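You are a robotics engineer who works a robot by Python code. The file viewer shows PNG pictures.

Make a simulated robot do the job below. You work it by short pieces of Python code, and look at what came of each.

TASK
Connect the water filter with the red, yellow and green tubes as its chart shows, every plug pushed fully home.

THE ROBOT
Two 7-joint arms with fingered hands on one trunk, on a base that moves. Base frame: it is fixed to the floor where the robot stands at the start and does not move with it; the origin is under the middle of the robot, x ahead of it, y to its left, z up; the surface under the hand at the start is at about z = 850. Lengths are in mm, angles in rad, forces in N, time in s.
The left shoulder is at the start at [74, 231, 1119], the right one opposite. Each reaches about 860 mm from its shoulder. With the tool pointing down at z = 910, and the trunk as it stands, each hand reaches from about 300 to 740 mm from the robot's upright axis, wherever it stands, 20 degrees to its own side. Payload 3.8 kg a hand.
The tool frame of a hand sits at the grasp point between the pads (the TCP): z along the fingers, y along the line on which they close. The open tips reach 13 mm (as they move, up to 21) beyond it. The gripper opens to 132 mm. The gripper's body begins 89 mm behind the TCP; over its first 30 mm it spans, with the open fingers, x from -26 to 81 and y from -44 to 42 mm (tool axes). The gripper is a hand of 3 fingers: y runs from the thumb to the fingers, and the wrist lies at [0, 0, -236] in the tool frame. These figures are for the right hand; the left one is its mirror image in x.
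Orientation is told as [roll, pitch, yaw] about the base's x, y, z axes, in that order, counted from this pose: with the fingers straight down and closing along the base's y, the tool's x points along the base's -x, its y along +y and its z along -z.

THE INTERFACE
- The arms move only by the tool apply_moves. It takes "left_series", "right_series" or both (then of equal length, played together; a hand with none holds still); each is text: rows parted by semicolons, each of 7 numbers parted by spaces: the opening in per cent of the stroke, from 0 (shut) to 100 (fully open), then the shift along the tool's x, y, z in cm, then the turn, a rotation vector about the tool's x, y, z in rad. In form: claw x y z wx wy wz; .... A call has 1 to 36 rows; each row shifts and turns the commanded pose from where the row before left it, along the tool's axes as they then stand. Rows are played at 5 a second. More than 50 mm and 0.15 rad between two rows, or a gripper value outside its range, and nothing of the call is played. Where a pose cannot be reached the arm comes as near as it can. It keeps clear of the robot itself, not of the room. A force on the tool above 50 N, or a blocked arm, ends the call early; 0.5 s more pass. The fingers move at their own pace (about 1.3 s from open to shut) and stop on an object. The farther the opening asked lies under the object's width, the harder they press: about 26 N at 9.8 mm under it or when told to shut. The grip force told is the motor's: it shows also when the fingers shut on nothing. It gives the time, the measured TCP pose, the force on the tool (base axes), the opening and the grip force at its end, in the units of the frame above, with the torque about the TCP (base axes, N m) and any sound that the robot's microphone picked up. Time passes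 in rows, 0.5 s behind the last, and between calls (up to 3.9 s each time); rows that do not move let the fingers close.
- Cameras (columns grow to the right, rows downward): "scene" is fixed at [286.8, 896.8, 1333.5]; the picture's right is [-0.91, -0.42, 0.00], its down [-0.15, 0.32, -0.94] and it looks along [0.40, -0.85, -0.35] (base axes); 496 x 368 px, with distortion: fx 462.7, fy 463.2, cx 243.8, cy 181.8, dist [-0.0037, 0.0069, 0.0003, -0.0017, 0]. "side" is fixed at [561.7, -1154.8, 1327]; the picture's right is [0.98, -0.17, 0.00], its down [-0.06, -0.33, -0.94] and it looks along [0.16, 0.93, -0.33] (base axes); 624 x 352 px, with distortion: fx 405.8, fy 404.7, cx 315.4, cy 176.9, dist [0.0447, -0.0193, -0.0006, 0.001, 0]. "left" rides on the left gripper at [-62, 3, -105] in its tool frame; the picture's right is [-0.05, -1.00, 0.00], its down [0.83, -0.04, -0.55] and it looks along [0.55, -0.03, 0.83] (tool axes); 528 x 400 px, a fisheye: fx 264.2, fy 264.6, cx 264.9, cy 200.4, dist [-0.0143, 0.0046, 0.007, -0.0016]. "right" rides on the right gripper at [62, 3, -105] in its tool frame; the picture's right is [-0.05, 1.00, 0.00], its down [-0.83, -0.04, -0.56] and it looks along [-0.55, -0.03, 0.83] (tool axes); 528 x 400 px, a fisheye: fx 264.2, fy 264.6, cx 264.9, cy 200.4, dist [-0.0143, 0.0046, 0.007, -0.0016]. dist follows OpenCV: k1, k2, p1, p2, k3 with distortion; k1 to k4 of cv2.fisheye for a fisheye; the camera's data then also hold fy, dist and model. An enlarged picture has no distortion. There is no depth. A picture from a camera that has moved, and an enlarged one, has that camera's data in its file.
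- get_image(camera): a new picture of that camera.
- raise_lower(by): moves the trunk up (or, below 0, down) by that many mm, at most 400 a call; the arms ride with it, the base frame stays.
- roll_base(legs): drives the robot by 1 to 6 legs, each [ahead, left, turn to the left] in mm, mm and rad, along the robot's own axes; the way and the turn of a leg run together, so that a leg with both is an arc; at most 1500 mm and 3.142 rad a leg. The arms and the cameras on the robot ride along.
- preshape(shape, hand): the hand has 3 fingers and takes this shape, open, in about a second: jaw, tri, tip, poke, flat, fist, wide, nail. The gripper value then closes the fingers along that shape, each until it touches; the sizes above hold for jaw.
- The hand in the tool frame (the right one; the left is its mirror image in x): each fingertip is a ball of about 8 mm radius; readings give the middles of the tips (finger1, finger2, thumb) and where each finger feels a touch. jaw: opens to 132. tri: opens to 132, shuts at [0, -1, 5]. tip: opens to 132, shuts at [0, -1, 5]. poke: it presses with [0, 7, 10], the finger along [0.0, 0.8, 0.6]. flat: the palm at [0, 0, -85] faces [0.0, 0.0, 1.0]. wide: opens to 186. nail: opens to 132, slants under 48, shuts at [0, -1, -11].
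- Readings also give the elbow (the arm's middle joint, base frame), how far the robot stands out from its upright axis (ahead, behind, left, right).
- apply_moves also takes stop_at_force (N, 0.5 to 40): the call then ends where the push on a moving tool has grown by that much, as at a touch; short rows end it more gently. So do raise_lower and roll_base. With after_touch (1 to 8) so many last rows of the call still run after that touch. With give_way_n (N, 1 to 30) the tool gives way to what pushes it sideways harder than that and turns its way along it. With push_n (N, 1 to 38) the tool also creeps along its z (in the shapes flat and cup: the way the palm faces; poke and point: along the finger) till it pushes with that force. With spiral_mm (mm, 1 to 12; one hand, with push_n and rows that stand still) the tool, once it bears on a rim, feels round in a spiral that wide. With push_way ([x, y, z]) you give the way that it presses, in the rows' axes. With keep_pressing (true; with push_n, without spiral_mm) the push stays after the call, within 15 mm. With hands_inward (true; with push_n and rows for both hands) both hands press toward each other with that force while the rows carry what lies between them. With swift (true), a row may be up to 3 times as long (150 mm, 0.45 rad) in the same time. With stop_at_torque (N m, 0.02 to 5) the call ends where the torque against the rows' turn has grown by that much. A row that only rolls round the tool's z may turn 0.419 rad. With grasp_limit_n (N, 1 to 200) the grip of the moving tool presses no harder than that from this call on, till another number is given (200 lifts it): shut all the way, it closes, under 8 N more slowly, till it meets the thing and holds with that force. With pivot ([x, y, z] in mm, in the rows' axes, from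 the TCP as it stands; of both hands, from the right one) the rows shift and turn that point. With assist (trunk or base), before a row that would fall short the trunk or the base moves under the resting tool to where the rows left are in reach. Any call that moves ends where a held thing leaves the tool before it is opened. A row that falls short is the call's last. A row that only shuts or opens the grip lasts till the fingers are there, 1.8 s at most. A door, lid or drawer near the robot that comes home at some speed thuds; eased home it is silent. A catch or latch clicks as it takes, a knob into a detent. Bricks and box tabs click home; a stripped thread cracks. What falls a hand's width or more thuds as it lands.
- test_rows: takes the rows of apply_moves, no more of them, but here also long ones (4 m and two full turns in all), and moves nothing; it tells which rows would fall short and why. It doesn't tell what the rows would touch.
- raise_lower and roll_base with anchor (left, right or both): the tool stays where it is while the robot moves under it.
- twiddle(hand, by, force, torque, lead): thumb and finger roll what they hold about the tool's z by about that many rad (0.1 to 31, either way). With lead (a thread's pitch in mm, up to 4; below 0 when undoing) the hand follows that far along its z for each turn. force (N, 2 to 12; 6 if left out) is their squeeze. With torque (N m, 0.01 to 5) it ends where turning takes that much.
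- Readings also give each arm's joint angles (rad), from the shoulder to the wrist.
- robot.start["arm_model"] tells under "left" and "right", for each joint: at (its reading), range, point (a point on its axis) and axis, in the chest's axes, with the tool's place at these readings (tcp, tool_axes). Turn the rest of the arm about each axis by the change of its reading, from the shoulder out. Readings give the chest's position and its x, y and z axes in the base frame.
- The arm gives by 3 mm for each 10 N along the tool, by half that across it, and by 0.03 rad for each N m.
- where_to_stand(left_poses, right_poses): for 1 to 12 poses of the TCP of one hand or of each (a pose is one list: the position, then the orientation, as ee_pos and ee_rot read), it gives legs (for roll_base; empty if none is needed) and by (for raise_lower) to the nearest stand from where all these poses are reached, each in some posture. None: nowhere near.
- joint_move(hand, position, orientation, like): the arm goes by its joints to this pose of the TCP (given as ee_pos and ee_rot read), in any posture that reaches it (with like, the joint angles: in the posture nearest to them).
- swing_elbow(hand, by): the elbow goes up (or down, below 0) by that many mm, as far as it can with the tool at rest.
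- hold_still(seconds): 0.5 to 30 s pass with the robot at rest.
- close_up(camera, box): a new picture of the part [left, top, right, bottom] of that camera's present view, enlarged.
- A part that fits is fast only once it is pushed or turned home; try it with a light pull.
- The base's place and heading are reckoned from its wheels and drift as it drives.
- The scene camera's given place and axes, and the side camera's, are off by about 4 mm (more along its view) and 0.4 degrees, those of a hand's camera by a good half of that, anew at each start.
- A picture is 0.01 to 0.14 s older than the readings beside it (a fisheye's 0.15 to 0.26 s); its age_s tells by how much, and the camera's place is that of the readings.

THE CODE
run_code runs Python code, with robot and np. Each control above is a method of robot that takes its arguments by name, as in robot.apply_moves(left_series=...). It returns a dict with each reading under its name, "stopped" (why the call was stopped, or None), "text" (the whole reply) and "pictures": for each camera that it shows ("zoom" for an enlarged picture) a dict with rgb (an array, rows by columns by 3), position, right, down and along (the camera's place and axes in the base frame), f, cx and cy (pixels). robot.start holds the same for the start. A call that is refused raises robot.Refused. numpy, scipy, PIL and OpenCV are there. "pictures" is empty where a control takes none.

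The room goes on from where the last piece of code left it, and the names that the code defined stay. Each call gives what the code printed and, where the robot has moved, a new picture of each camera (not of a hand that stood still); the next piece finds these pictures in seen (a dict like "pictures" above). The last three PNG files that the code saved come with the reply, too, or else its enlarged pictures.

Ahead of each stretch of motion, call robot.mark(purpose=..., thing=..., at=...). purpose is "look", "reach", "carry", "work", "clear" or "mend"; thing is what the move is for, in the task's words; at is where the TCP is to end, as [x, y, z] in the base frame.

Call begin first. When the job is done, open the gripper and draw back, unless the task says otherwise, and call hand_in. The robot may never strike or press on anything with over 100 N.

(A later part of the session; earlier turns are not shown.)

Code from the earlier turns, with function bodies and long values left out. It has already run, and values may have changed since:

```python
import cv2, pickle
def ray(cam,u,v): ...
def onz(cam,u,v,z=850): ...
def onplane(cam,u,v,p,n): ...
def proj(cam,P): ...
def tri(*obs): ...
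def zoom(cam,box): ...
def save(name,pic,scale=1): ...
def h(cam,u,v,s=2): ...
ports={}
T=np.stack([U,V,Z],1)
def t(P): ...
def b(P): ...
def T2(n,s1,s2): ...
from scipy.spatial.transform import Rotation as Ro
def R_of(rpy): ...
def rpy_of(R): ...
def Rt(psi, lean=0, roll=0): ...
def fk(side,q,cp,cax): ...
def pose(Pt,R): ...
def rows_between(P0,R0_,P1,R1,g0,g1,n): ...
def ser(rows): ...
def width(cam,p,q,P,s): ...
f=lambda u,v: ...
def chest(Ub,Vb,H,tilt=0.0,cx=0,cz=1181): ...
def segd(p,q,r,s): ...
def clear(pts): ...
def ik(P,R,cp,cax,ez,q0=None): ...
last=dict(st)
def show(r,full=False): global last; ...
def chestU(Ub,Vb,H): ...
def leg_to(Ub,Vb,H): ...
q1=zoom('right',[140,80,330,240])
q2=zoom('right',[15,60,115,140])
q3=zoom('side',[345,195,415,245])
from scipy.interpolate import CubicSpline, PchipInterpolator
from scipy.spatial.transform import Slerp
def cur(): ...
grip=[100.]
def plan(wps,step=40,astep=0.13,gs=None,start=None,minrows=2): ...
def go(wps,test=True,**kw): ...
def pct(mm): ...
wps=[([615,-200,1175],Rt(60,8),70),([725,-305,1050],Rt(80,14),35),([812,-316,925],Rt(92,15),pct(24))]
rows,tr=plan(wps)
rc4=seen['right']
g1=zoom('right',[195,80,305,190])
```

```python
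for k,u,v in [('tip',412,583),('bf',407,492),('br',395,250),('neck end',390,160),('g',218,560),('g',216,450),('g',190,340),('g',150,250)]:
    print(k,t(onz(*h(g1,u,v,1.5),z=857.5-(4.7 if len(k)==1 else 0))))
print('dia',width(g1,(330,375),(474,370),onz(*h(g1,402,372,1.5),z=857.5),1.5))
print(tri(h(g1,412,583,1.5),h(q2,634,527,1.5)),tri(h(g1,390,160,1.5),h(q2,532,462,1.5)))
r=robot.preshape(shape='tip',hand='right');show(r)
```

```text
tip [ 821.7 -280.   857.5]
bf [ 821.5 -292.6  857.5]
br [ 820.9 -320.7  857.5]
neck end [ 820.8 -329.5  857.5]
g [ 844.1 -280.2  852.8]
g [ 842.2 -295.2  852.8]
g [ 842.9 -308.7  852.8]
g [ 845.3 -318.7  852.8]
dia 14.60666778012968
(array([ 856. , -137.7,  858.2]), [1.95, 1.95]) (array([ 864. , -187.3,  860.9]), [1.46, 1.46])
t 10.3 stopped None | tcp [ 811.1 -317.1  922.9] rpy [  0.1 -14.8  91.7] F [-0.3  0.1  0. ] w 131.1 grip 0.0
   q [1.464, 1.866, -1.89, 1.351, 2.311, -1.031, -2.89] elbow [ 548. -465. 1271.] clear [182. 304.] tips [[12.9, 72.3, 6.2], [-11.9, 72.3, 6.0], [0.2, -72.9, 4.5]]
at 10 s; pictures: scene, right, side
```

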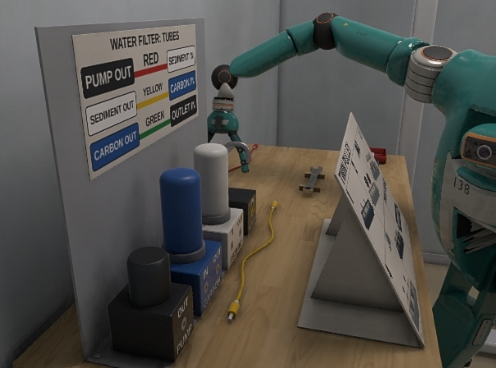

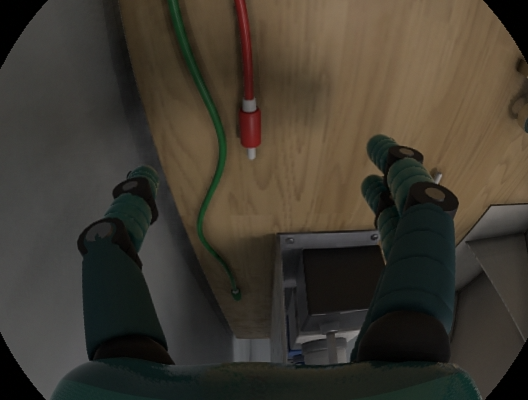

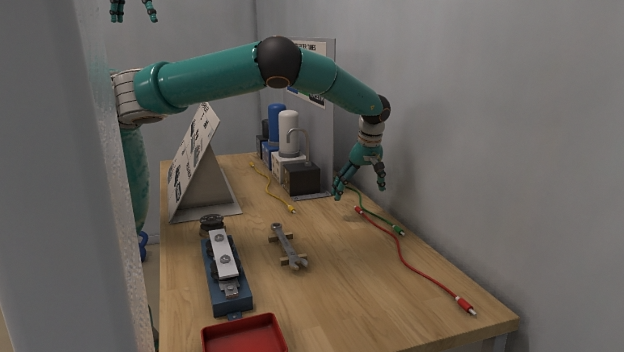

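```python
grip[0]=100
rows,tr=plan([([816,-310,888],Rt(89.5,15),pct(23))],minrows=6)
for i,rw in enumerate(rows): rw[0]=max(pct(23),100-20*(i+1))
r=robot.apply_moves(right_series=ser(rows));grip[0]=pct(23);show(r)
```

```text
t 12.0 stopped None | tcp [ 815.5 -309.2  890.2] rpy [  0.2 -15.2  89.9] F [0.1 0.1 0.2] w 37.4 grip 0.1
   q [1.386, 1.796, -1.909, 1.312, 2.388, -0.942, -2.915] elbow [ 568. -450. 1260.] clear [176. 293.] tips [[12.4, 22.5, 4.8], [-12.7, 23.0, 5.9], [0.2, -31.8, 3.7]]
    {"right joints allow a turn about the tool's z of": [5.934, 0.0]}
at 12 s; pictures: scene, right, side
```

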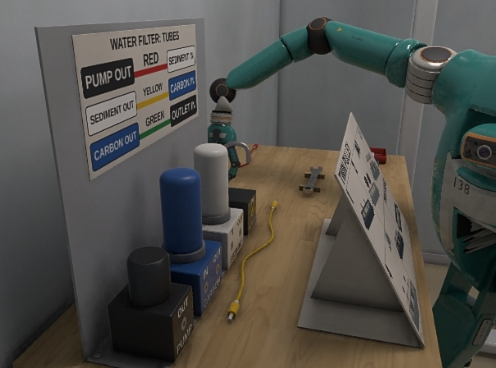

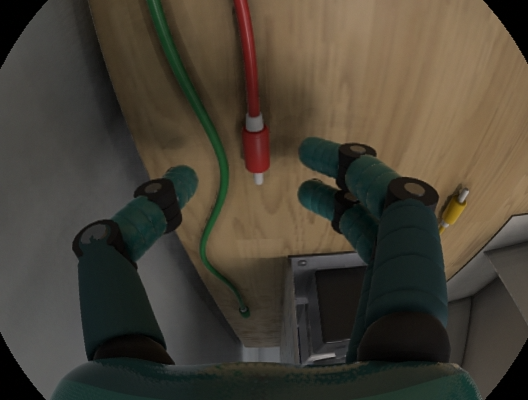

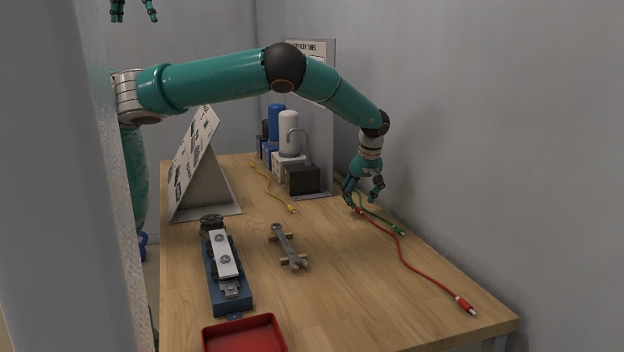

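```python
r=robot.hold_still(seconds=0.5);show(r)
g2=zoom('right',[170,90,350,230]);save('a.png',g2,2)
print(g2['position'],seen['right']['position'])
```

```text
t 12.7 stopped None | tcp [ 815.5 -309.1  890.2] rpy [  0.2 -15.2  90. ] F [ 0.9 -0.7 -0.3] w 22.6 grip 0.1
   q [1.388, 1.798, -1.909, 1.312, 2.388, -0.942, -2.915] elbow [ 568. -450. 1260.] clear [176. 293.] tips [[12.4, 17.4, 4.7], [-11.7, 16.4, 4.8], [0.2, -20.3, 2.3]]
    {'left_mean force': [0.05, 0.13, 0.32], 'right_mean force': [0.15, -0.04, -0.05]}
[ 868.2 -253.6  974.5] [ 868.3 -253.6  974.5]
at 13 s; pictures: scene, right, side, a.png
```

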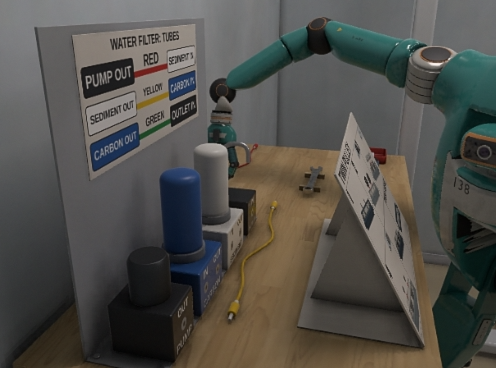

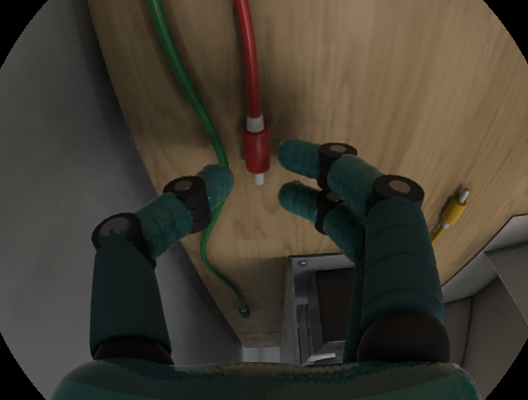

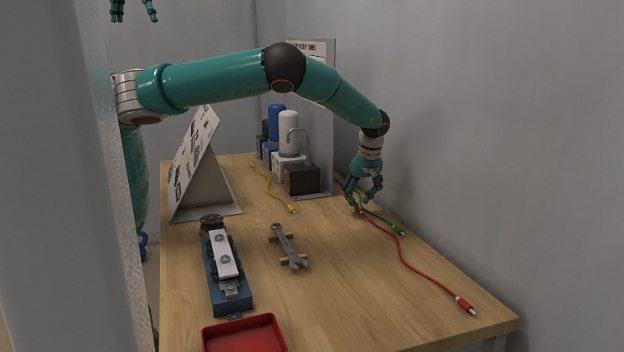

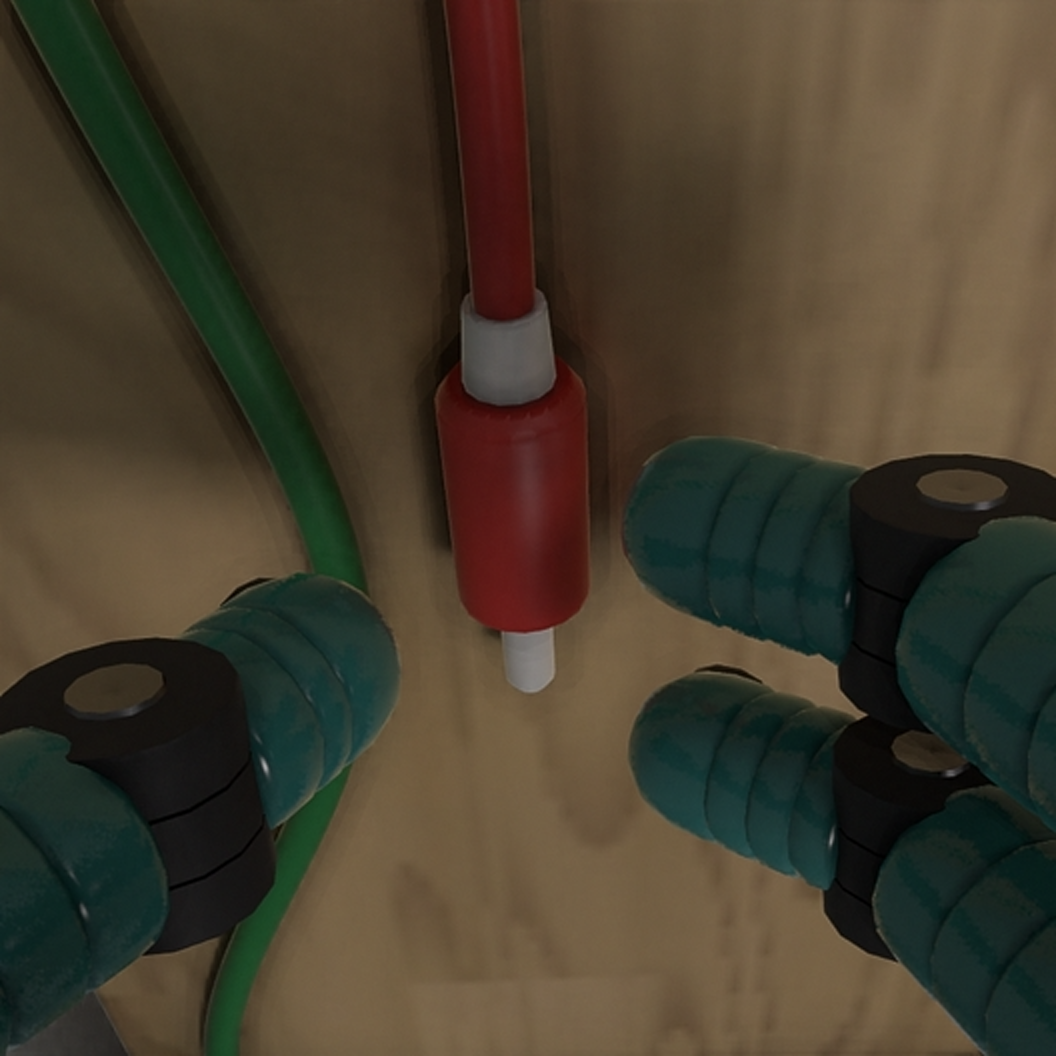

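```python
for k,u,v in [('tip',530,677),('bf',524,602),('br',513,388),('neck end',504,303),('g',335,560),('g',300,460),('g',240,350)]:
    print(k,t(onz(*h(g2,u,v,2),z=857.5-(4.7 if len(k)==1 else 0))))
print('dia',width(g2,(447,500),(590,494),onz(*h(g2,518,497,2),z=857.5),2))
P,e=tri(h(g2,530,677,2),h(g1,412,583,1.5));print(t(P),e)
P,e=tri(h(g2,504,303,2),h(g1,390,160,1.5));print(t(P),e)
def rowsW(dlist,g,R=None):
    """shifts given in table axes, as rows in the tool's axes"""
    R=cur()[1] if R is None else R
    return [[g,*(R.T@b(d)/10),0,0,0] for d in dlist]
r=go([([815.5,-314.5,872],Rt(89.5,6,0),pct(23))],minrows=4)
```

```text
tip [ 819.4 -280.8  857.5]
bf [ 819.3 -292.8  857.5]
br [ 818.4 -320.6  857.5]
neck end [ 818.6 -329.8  857.5]
g [ 840.5 -296.3  852.8]
g [ 841.8 -310.1  852.8]
g [ 845.2 -323.5  852.8]
dia 14.939223640562194
[ 820.7 -278.   854.9] [1.14, 1.14]
[ 819.6 -330.2  858.6] [1.1, 1.1]
t 14.0 stopped None | tcp [ 816.8 -315.1  871.3] rpy [-0.5 -5.8 89.2] F [ 0.3 -0.1  0.1] w 23.8 grip 0.0
   q [1.47, 1.733, -2.011, 1.337, 2.18, -0.929, -2.71] elbow [ 578. -435. 1262.] clear [173. 282.] tips [[12.5, 19.3, 4.4], [-12.0, 20.2, 5.0], [0.1, -19.7, 4.0]]
    {"right joints allow a turn about the tool's z of": [5.76, -0.175]}
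at 14 s; pictures: scene, right, side
```

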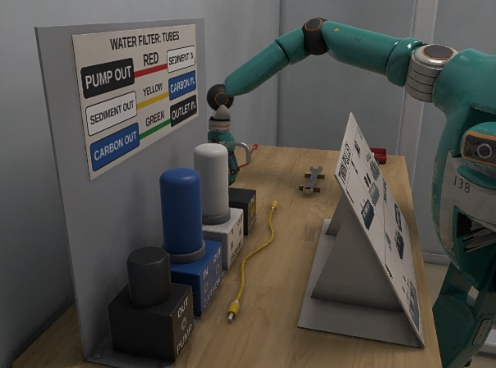

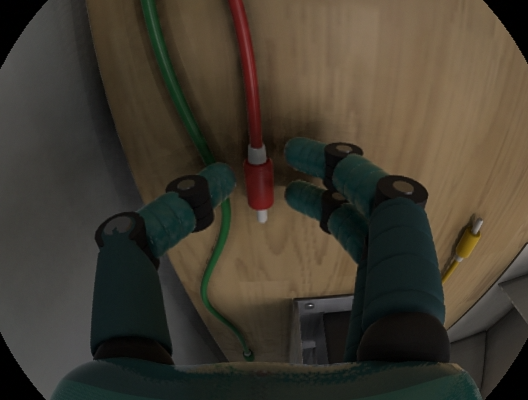

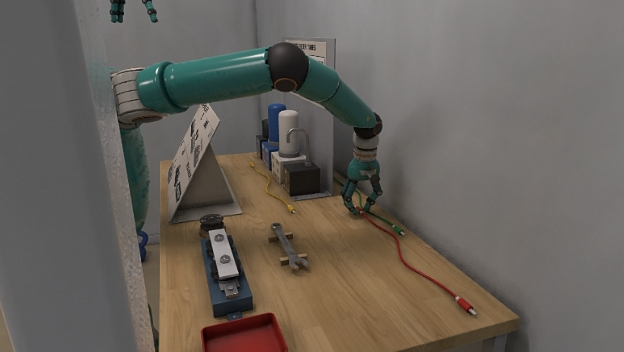

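```python
def tips_base():
    P,R=cur();return [P+R@np.array(x) for x in last['right_fingertips']]
def overlay(pic,pts,s=2,rad=None,col=(255,255,0),im=None):
    if im is None: im=cv2.resize(pic['rgb'],None,fx=s,fy=s,interpolation=cv2.INTER_CUBIC).copy()
    for P in pts:
        u,v=(proj(pic,P)+.5)*s-.5
        cv2.drawMarker(im,(int(round(u)),int(round(v))),col,cv2.MARKER_CROSS,10,1)
        if rad: cv2.circle(im,(int(round(u)),int(round(v))),int(rad*pic['f']*s/((P-pic['position'])@pic['along'])),col,1)
    return im
g3=zoom('right',[180,110,340,250]);save('a.png',overlay(g3,tips_base(),2,8))
print([t(x) for x in tips_base()])
```

```text
[array([ 797.4, -326.8,  865.5]), array([ 796.8, -302.3,  867.4]), array([ 836.5, -315. ,  867.5])]
at 14 s; pictures: a.png
```

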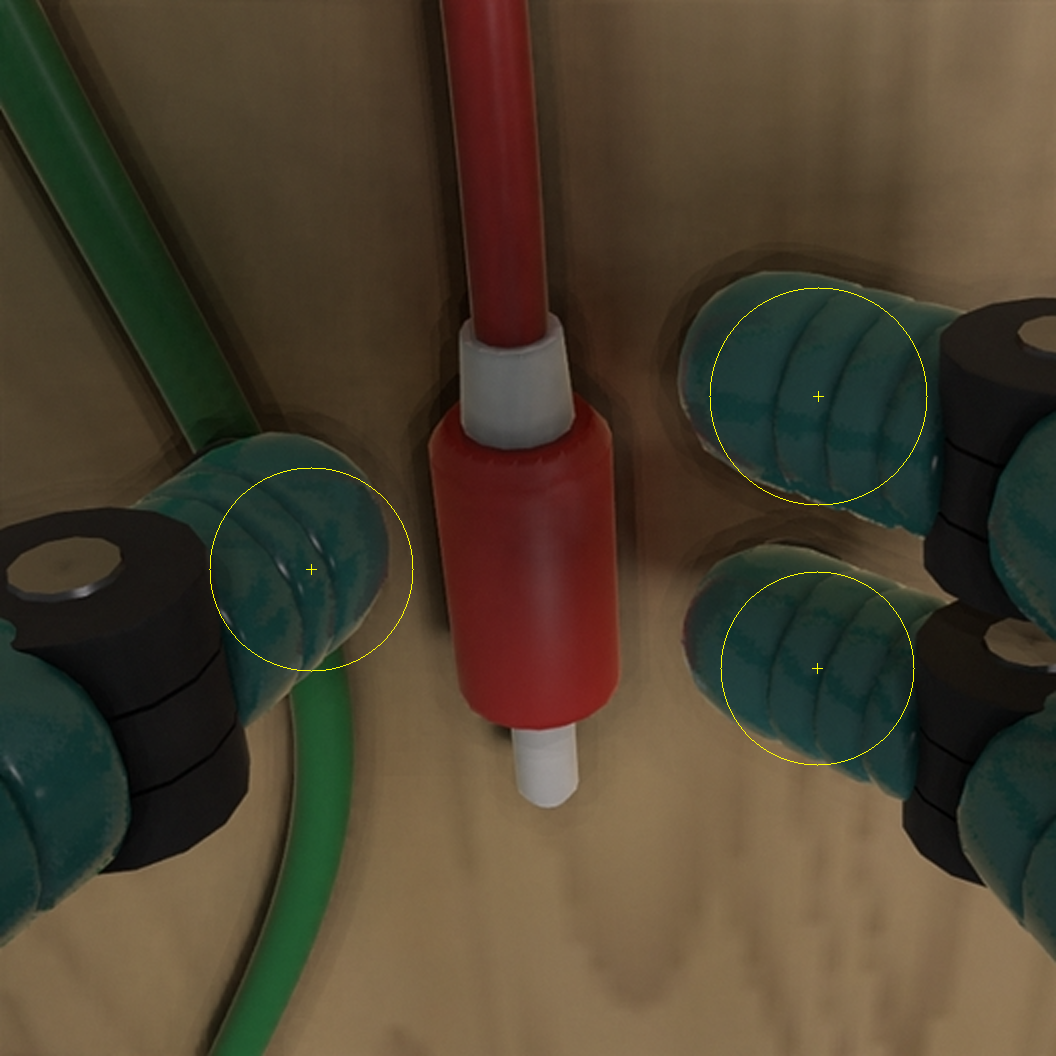

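```python
def fix(pic):
    c=dict(pic);c['position']=np.array(pic['position'])+2.4*np.array(pic['right'])+2.1*np.array(pic['down']);return c
for nm,g,s,pts in [('g3',g3,2,[(547,783),(540,680),(521,440),(511,335),(322,700),(230,430)]),('g2',g2,2,[(530,677),(524,602),(513,388),(504,303),(335,560),(300,460)])]:
    print(nm,[t(onz(*h(fix(g),u,v,s),z=857.5-(4.7 if i>3 else 0)))[:2] for i,(u,v) in enumerate(pts)])
print('dia',width(fix(g3),(444,570),(616,560),onz(*h(fix(g3),530,565,2),z=857.5),2))
for a_,b_,c_ in [((547,783),(530,677),(634,527)),((511,335),(504,303),(532,462)),((521,440),(513,388),(547,472))]:
    P,e=tri(h(fix(g3),*a_,2),h(fix(g2),*b_,2),h(fix(q2),*c_,1.5));print(t(P),e)
```

```text
g3 [array([ 818.5, -278.3]), array([ 818.2, -291.3]), array([ 817.8, -316.9]), array([ 817.8, -326.4]), array([ 839.7, -286.2]), array([ 842.6, -316.6])]
g2 [array([ 817.2, -277.7]), array([ 817.1, -289.8]), array([ 816.2, -318.1]), array([ 816.4, -327.3]), array([ 838.6, -293.4]), array([ 839.9, -307.5])]
dia 14.871861210156368
[ 817.7 -279.6  859.1] [0.66, 0.64, 0.03]
[ 816.9 -329.5  862.4] [0.62, 0.99, 0.37]
[ 816.6 -321.4  863.6] [0.96, 0.88, 0.07]
at 14 s; pictures: none, as the robot has not moved
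```

```python
rows=rowsW([[-2,2,-2],[-1,.7,-2],[0,0,-1.5],[0,0,-1.2],[0,0,-1],[0,0,-1],[0,0,-1],[0,0,-1],[0,0,-1],[0,0,-1],[0,0,-1]],grip[0])
r=robot.apply_moves(right_series=ser(rows),stop_at_force=2.0);show(r,True)
print([t(x) for x in tips_base()])
```

```text
t 15.8 stopped stopped in row 6 (right hand): the force on the tool changed by as much as was asked; the commanded pose now lies on the row's line, as far along as the tool got | tcp [ 812.6 -313.3  866.1] rpy [-0.5 -5.8 89.1] F [-0.4  0.2  1.2] w 23.9 grip 0.0
   q [1.461, 1.731, -2.009, 1.356, 2.171, -0.911, -2.693] elbow [ 574. -435. 1260.] clear [173. 280.] tips [[12.5, 19.3, 4.4], [-12.0, 20.2, 5.0], [0.1, -19.7, 4.0]]
    {'right_touch': [[15.5, 17.7, 14.2], None, None], "right joints allow a turn about the tool's z of": [5.76, -0.349], 'stopped in row 6 (right hand)': "the force on the tool changed by as much as was asked; the commanded pose now lies on the row's line, as far along as the tool got"}
t: 15.8
left_ee_pos: [256.3, 252.0, 1361.4]
left_ee_rot: [-0.002, -0.003, 0.959]
left_contact_force: [-0.3, 0.5, -0.2]
left_torque: [0.0, -0.04, 0.02]
left_width: 131.8
left_finger_force: 0.1
left_shape: jaw
left_fingertips: [[-12.1, 73.8, 4.5], [11.7, 73.9, 4.0], [0.3, -75.1, 4.4]]
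left_joint angles: [2.498, 0.935, -1.447, 1.318, -0.794, 2.004, -0.489]
left_elbow: [-8.1, 260.7, 1453.1]
right_ee_pos: [854.2, -169.9, 866.1]
right_ee_rot: [-0.009, -0.102, 1.727]
right_contact_force: [-0.4, 0.1, 1.2]
right_torque: [0.0, 0.0, -0.01]
right_width: 23.9
right_finger_force: 0.0
right_shape: tip
right_fingertips: [[12.5, 19.3, 4.4], [-12.0, 20.2, 5.0], [0.1, -19.7, 4.0]]
right_touch: [[15.5, 17.7, 14.2], -, -]
right_joint angles: [1.461, 1.731, -2.009, 1.356, 2.171, -0.911, -2.693]
right_elbow: [640.4, -330.8, 1260.2]
right joints allow a turn about the tool's z of: [5.76, -0.349]
trunk travel left (down, up): [-480.0, 1.0]
robot x, y, heading: [136.1, -94.3, 0.953]
stands out: [444.0, 280.0, 395.0, 700.0]
chest position: [126.6, -115.1, 1181.9]
chest axes: [[0.5709, 0.811, -0.1278], [-0.8177, 0.5756, -0.0001], [0.0735, 0.1045, 0.9918]]
stopped in row 6 (right hand): the force on the tool changed by as much as was asked; the commanded pose now lies on the row's line, as far along as the tool got
[array([ 793.2, -325. ,  860.3]), array([ 792.7, -300.5,  862.2]), array([ 832.4, -313.3,  862.3])]
at 16 s; pictures: scene, right, side
```

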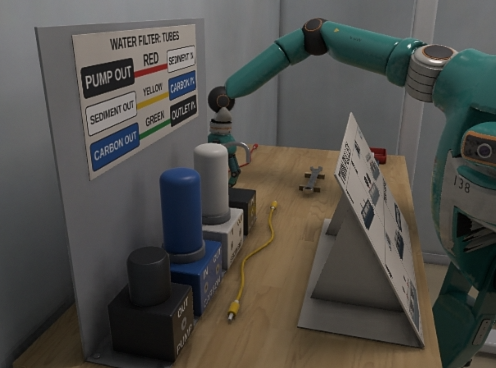

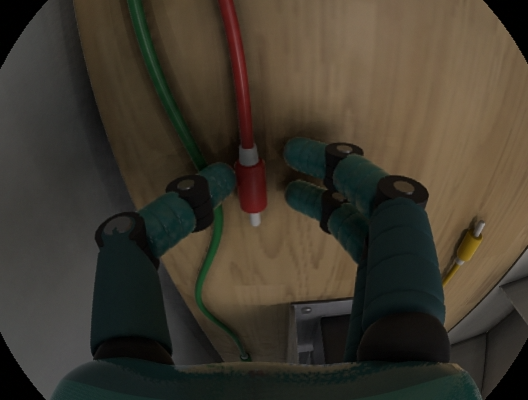

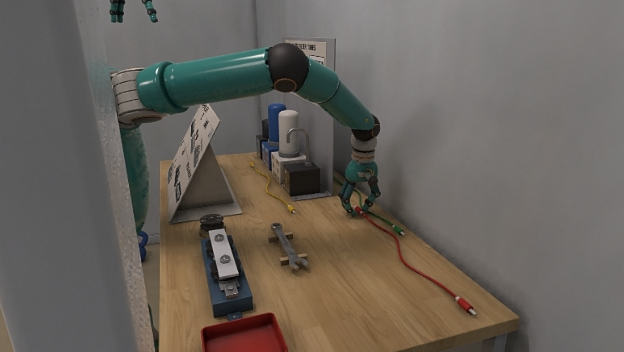

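```python
TAB=851.5
g4=zoom('right',[180,110,340,250])
R=cur()[1]
rows=rowsW([[1,0.5,0.4]],pct(16))+rowsW([[1,0,0]],0)+[[0,0,0,0,0,0,0]]*3
r=robot.apply_moves(right_series=ser(rows));grip[0]=0;show(r)
g5=zoom('right',[180,110,340,250])
save('a.png',overlay(fix(g4),[],2));save('b.png',overlay(fix(g5),tips_base(),2,8))
print([t(x) for x in tips_base()])
```

```text
t 17.2 stopped None | tcp [ 814.8 -311.9  867.7] rpy [-0.5 -6.  89.1] F [-0.3 -0.1  3.9] w 11.9 grip 4.6
   q [1.459, 1.726, -2.005, 1.344, 2.176, -0.918, -2.7] elbow [ 578. -429. 1259.] clear [173. 278.] tips [[11.5, 10.8, 5.1], [-11.9, 11.2, 4.2], [0.0, -11.2, 2.8]]
    {'left_mean force': [-0.09, -0.01, 0.21], 'right_mean force': [-0.1, -0.29, 3.07], 'right_touch': [[6.0, 7.0, 7.4], [-9.3, 7.0, 9.3], [0.0, -5.5, 7.7]], "right joints allow a turn about the tool's z of": [5.76, -0.349]}
[array([ 803.9, -322.6,  861.3]), array([ 803.8, -299.4,  864.7]), array([ 826. , -311.8,  865. ])]
at 17 s; pictures: scene, right, side, a.png, b.png
```

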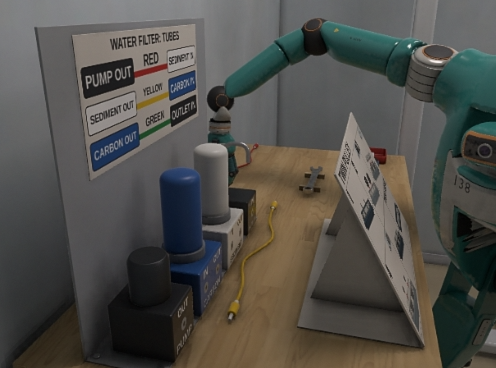

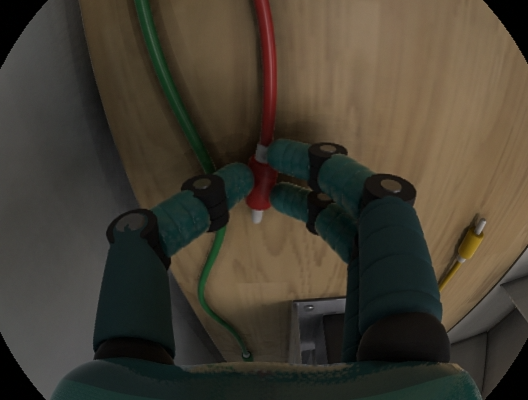

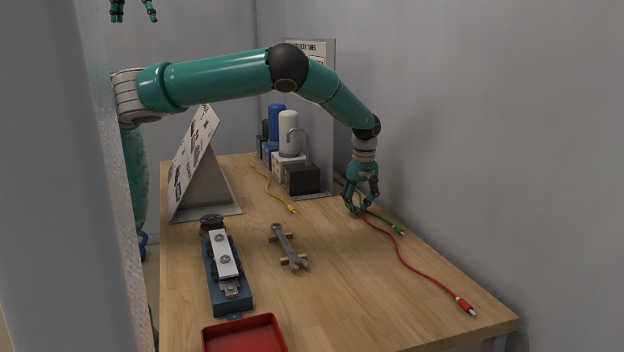

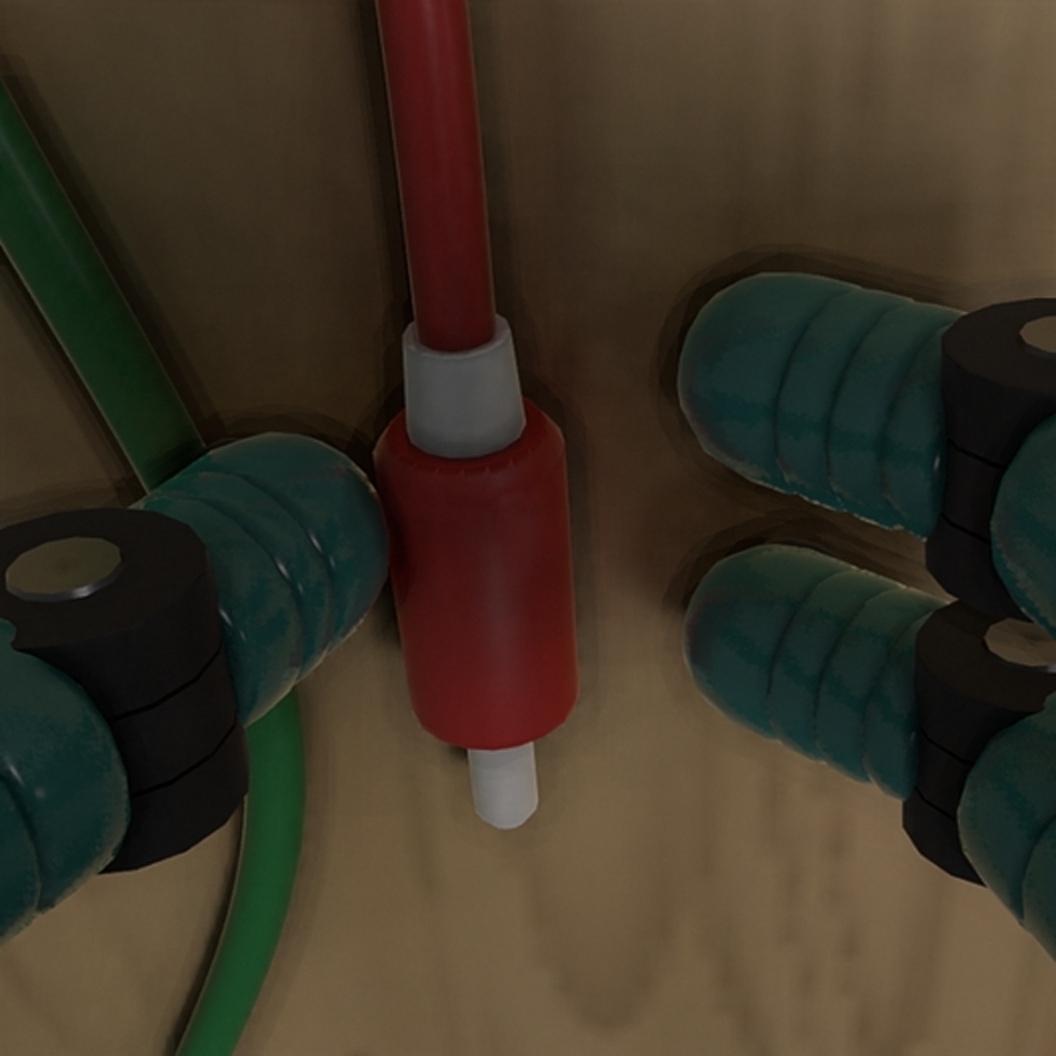

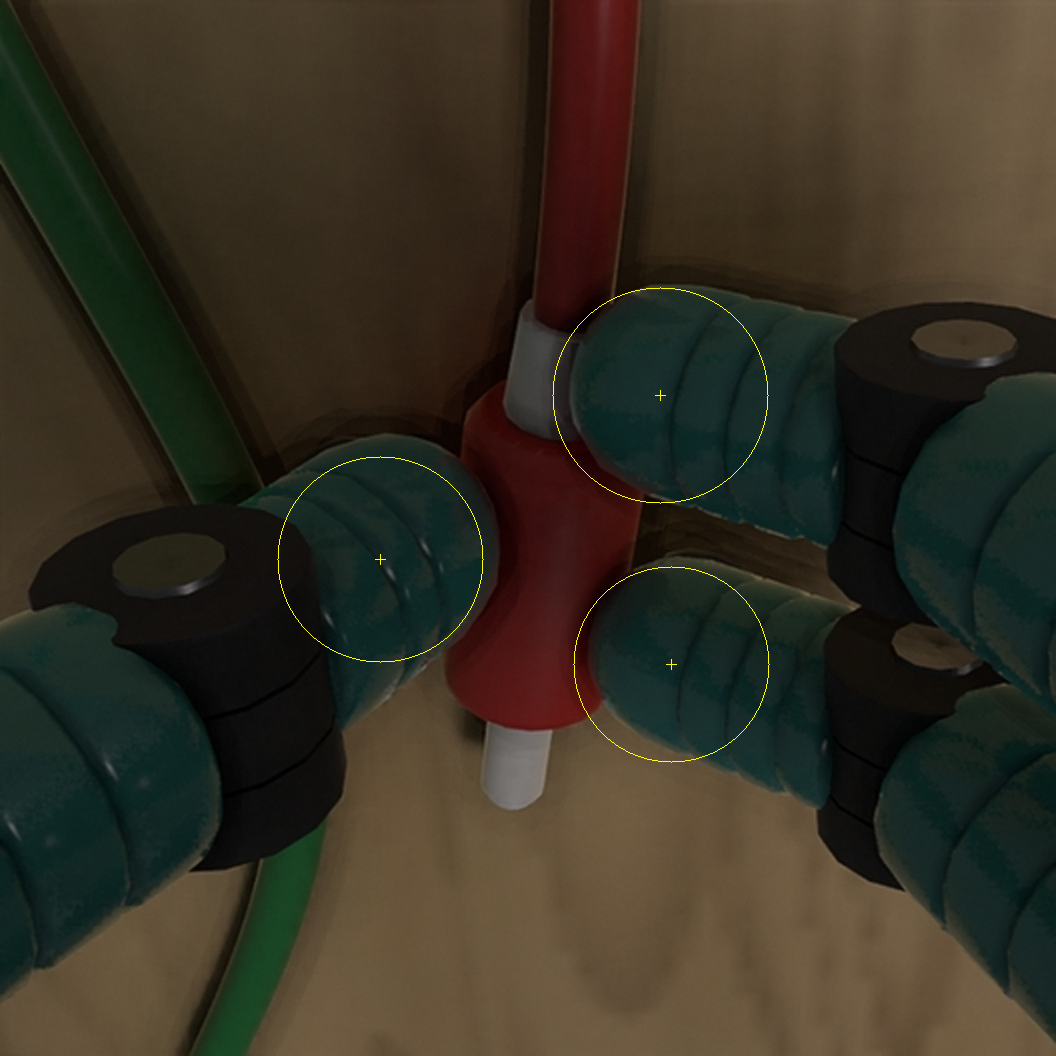

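```python
s1=zoom('side',[335,150,395,222]);save('a.png',s1,2)
s2=zoom('scene',[195,100,260,175]);save('b.png',s2,2)
s3=zoom('side',[345,192,381,220]);save('c.png',s3,2)
```

```text
at 17 s; pictures: a.png, b.png, c.png
```

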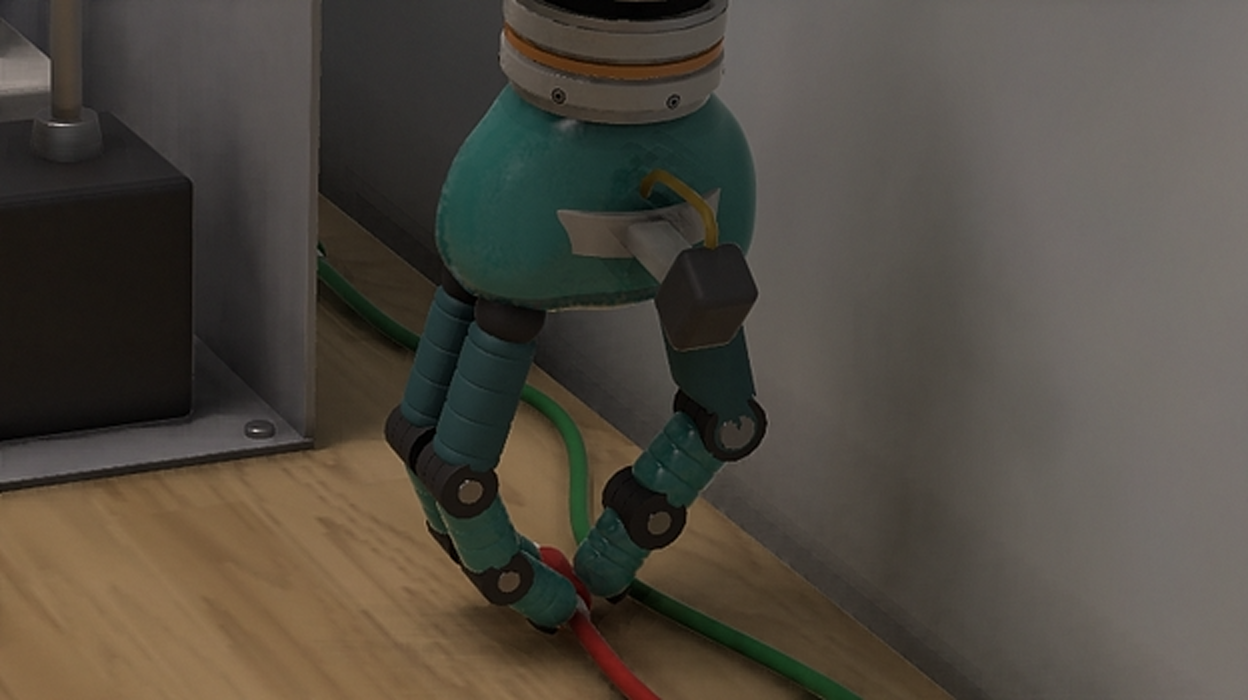

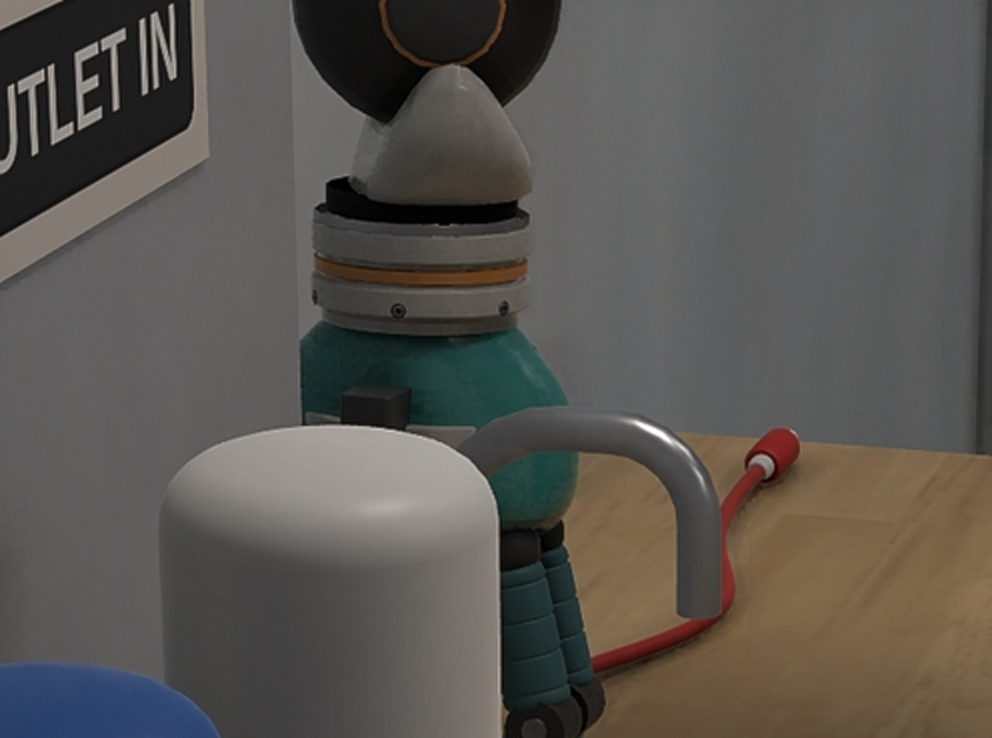

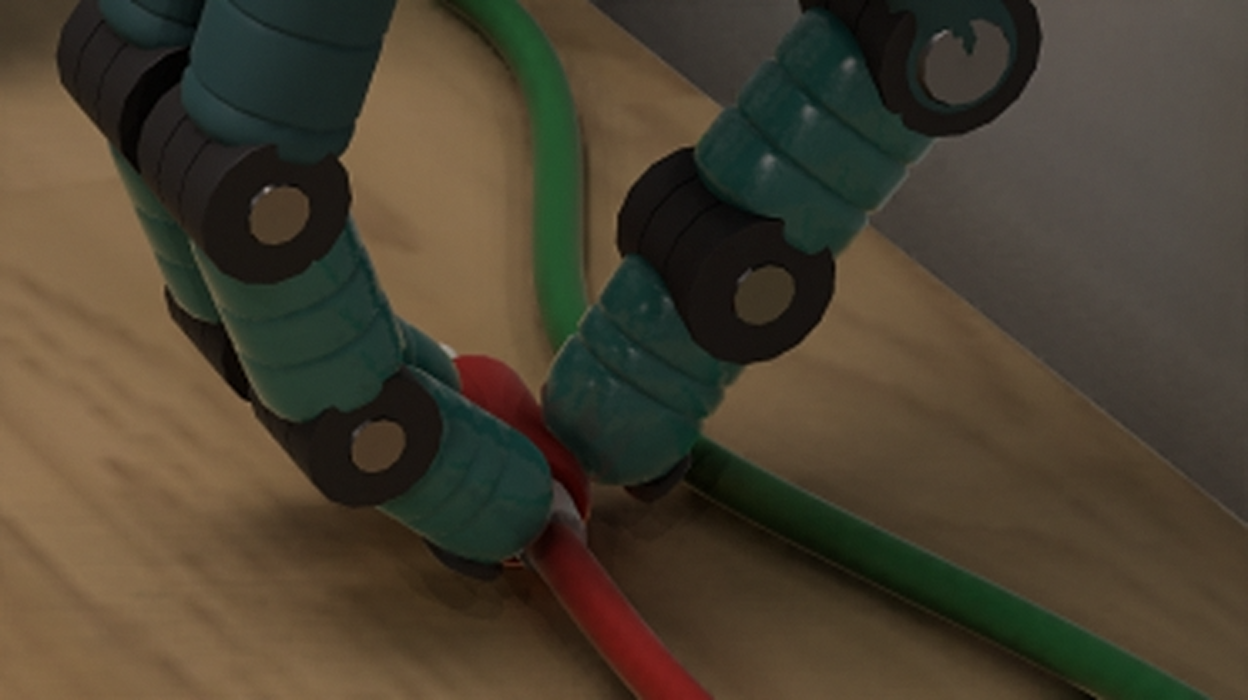

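```python
robot.mark(purpose='mend',thing='red tube',at=[float(x) for x in b([797,-312,890])])
rows=rowsW([[-5,0,0.3],[-8,0,0],[-5,0,0]],0)+rowsW([[0,0,1]],pct(26))+rowsW([[0,0,2],[0,0,9],[0,0,9],[0,0,4]],pct(26))
r=robot.apply_moves(right_series=ser(rows));grip[0]=pct(26);show(r)
r=robot.preshape(shape='nail',hand='right');show(r)
```

```text
t 19.2 stopped None | tcp [ 796.2 -312.5  890.5] rpy [-0.2 -5.9 89.1] F [ 0.5 -0.4  0.9] w 26.0 grip 0.1
   q [1.51, 1.817, -1.972, 1.464, 2.082, -0.967, -2.615] elbow [ 560. -455. 1272.] clear [181. 286.] tips [[11.6, 22.0, 4.9], [-12.0, 20.8, 5.6], [0.2, -21.6, 4.3]]
    {"right joints allow a turn about the tool's z of": [5.585, -0.349]}
t 20.1 stopped None | tcp [ 796.3 -312.5  890.6] rpy [-0.2 -5.9 89.1] F [-0.2 -0.4  0.6] w 131.2 grip 0.0
   q [1.51, 1.817, -1.972, 1.463, 2.082, -0.969, -2.615] elbow [ 560. -454. 1272.] clear [181. 286.] tips [[12.0, 73.0, 6.3], [-12.8, 71.9, 6.3], [0.2, -73.2, 5.1]]
at 20 s; pictures: scene, right, side
```

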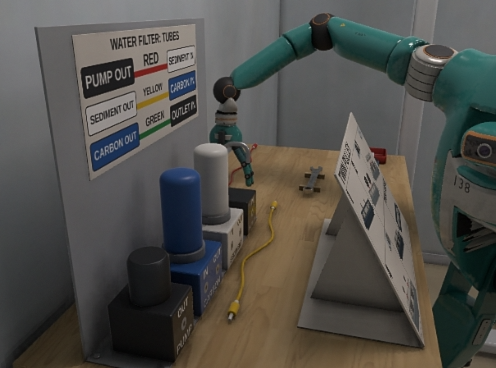

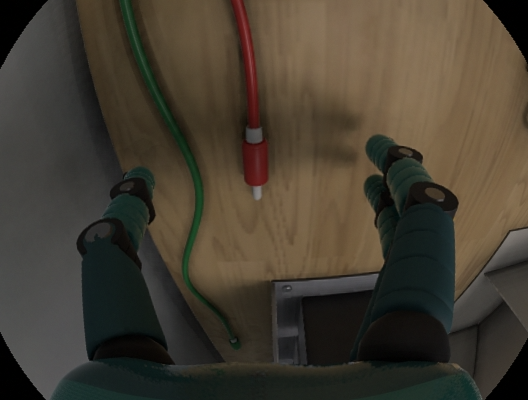

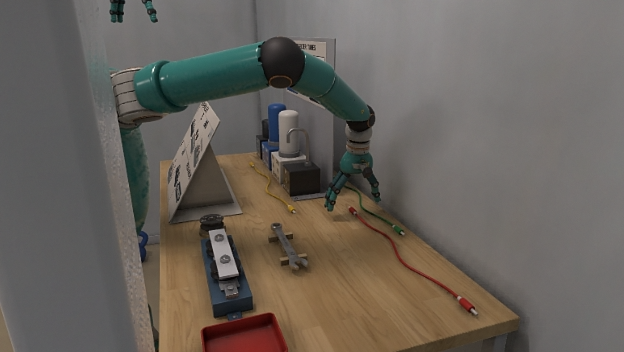

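```python
robot.mark(purpose='reach',thing='red tube',at=[float(x) for x in b([799,-312,852])])
r=robot.apply_moves(right_series=ser([[pct(25),0,0,0,0,0,0]]));grip[0]=pct(25);show(r)
g6=zoom('right',[180,90,340,230]);save('a.png',overlay(fix(g6),tips_base(),2,8))
print([t(x) for x in tips_base()])
s3=zoom('side',[325,180,385,222]);save('c.png',s3,2)
```

```text
t 22.6 stopped None | tcp [ 796.2 -312.5  890.5] rpy [-0.2 -5.9 89.1] F [ 0.3 -0.4 -0.3] w 25.4 grip 0.1
   q [1.51, 1.817, -1.972, 1.463, 2.082, -0.969, -2.615] elbow [ 560. -454. 1272.] clear [181. 286.] tips [[12.0, 19.7, -11.0], [-12.0, 19.7, -11.3], [-0.6, -22.3, -13.5]]
    {'left_mean force': [-0.03, -0.09, -0.07], 'right_mean force': [0.0, -0.06, 0.03], "right joints allow a turn about the tool's z of": [5.585, -0.349]}
[array([ 776.3, -325.3,  900.1]), array([ 776.7, -301.4,  902.9]), array([ 818.5, -313.6,  904.1])]
at 23 s; pictures: scene, right, side, a.png, c.png
```

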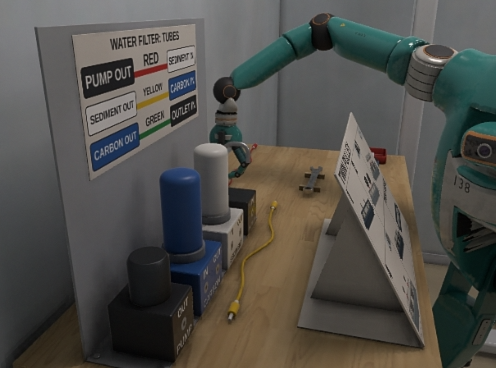

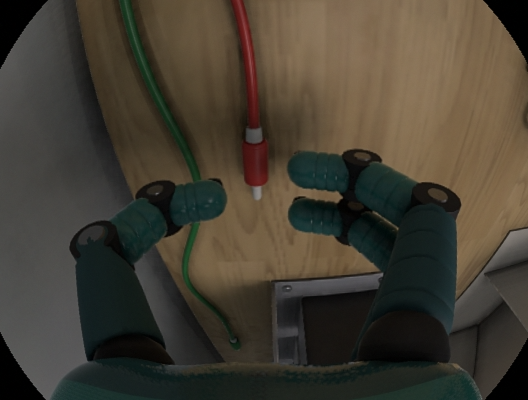

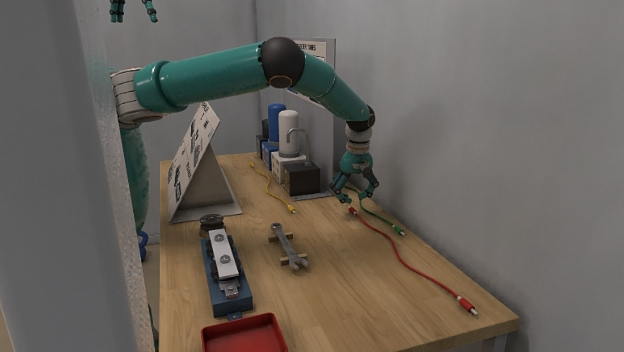

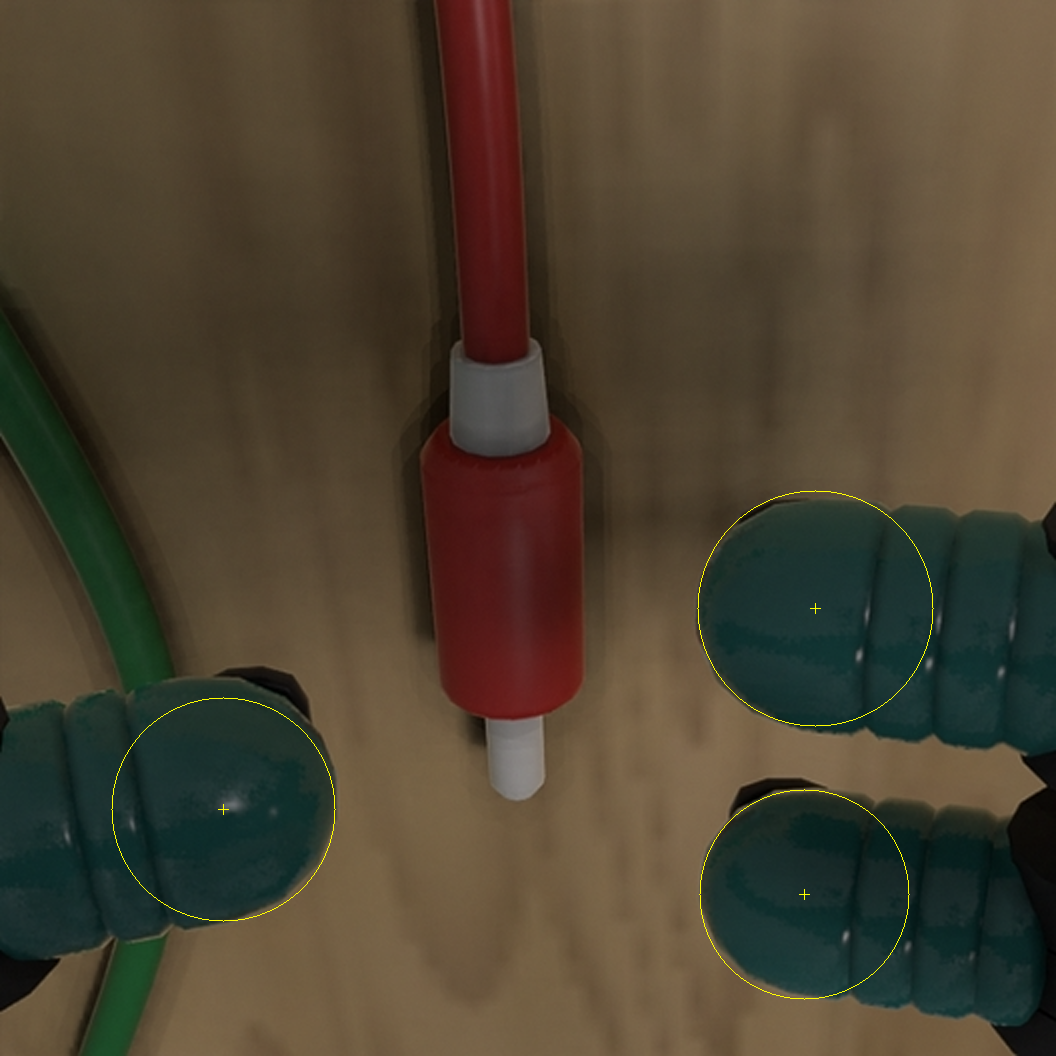

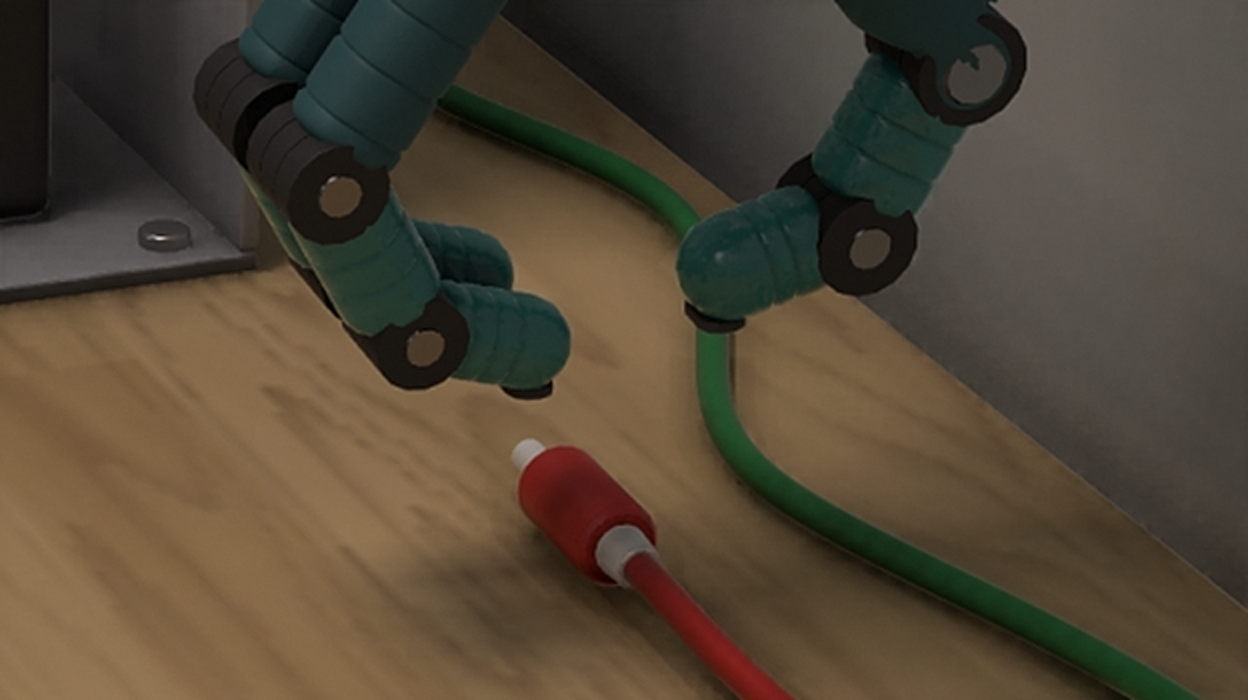

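```python
TAB=850.3;ZP=TAB+7.4
def plug_pts(g,s,pts,z=None):
    P=[t(onz(*h(fix(g),u,v,s),z=ZP if z is None else z)) for u,v in pts];d=P[0]-P[-1]
    print([p[:2] for p in P],'heading',np.degrees(np.arctan2(d[1],d[0])).round(1));return P
P=plug_pts(g6,2,[(517,775),(512,680),(502,462),(496,352)])
def grasp_pose(mid,hd,lean=4,roll=3,sback=7.0,dyaw=0):
    """mid: middle of the plug's body (table axes); the thumb sits sback behind it"""
    d=np.array([np.cos(np.radians(hd)),np.sin(np.radians(hd)),0]);R=Rt(hd+dyaw,lean,roll)
    c=np.array(mid)-sback*d;c[2]=TAB+10.5
    tipsT=np.array([[12,19.7,-11],[-12,19.7,-11.3],[0,-22.3,-13.5]]);M=T.T@R
    Pt=c-M@np.array([0,-1.3,-12]);zs=(Pt+tipsT@M.T)[:,2];Pt[2]+=TAB+10.5-zs.min()
    return Pt,R,zs-zs.min()
for ro in (3,-3): print(grasp_pose((P[1]+P[2])/2,89,roll=ro)[::2])
```

```text
[array([ 801.4, -278.4]), array([ 800.9, -290.9]), array([ 799.6, -315.6]), array([ 799.1, -326.3])] heading 87.3
(array([ 798.2, -309.4,  849.6]), array([0. , 2. , 1.1]))
(array([ 799.5, -309.4,  851.7]), array([0. , 2. , 5.5]))
at 23 s; pictures: none, as the robot has not moved
```

```python
Pg,Rg,_=grasp_pose((P[1]+P[2])/2,89,sback=7.5)
r=go([(Pg+[0,0,14],Rg,pct(25)),(Pg+[0,0,3],Rg,pct(25))],step=15)
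r=robot.apply_moves(right_series=ser([[pct(25),0,0,0,0,0,0]]*3),push_n=3);show(r)
g7=zoom('right',[180,130,340,270]);save('a.png',overlay(fix(g7),tips_base(),2,8))
s3=zoom('side',[330,188,378,222]);save('c.png',s3,2)
print([t(x) for x in tips_base()])
```

```text
t 24.1 stopped None | tcp [ 798.1 -309.3  852.7] rpy [ 2.9 -3.8 88.8] F [-0.1 -0.2 -0.3] w 24.9 grip 0.1
   q [1.419, 1.695, -1.979, 1.351, 2.159, -0.955, -2.656] elbow [ 582. -425. 1253.] clear [169. 272.] tips [[11.6, 21.4, -11.4], [-11.1, 20.6, -10.9], [-0.1, -20.9, -12.0]]
    {"right joints allow a turn about the tool's z of": [5.76, -0.349]}
t 25.1 stopped None | tcp [ 798.3 -308.5  851. ] rpy [ 2.9 -3.8 88.8] F [ 0.2 -0.4  0.9] w 24.9 grip 0.1
   q [1.412, 1.689, -1.979, 1.349, 2.162, -0.948, -2.658] elbow [ 583. -427. 1252.] clear [169. 271.] tips [[11.6, 21.4, -11.4], [-11.1, 20.6, -10.9], [-0.1, -20.9, -12.0]]
    {'left_mean force': [0.03, 0.2, -0.26], 'right_mean force': [0.28, -0.05, -0.12], "right joints allow a turn about the tool's z of": [5.76, -0.349]}
[array([ 777.3, -320.5,  862.7]), array([ 778.5, -297.8,  863.6]), array([ 819.8, -309.6,  861.9])]
at 25 s; pictures: scene, right, side, a.png, c.png
```

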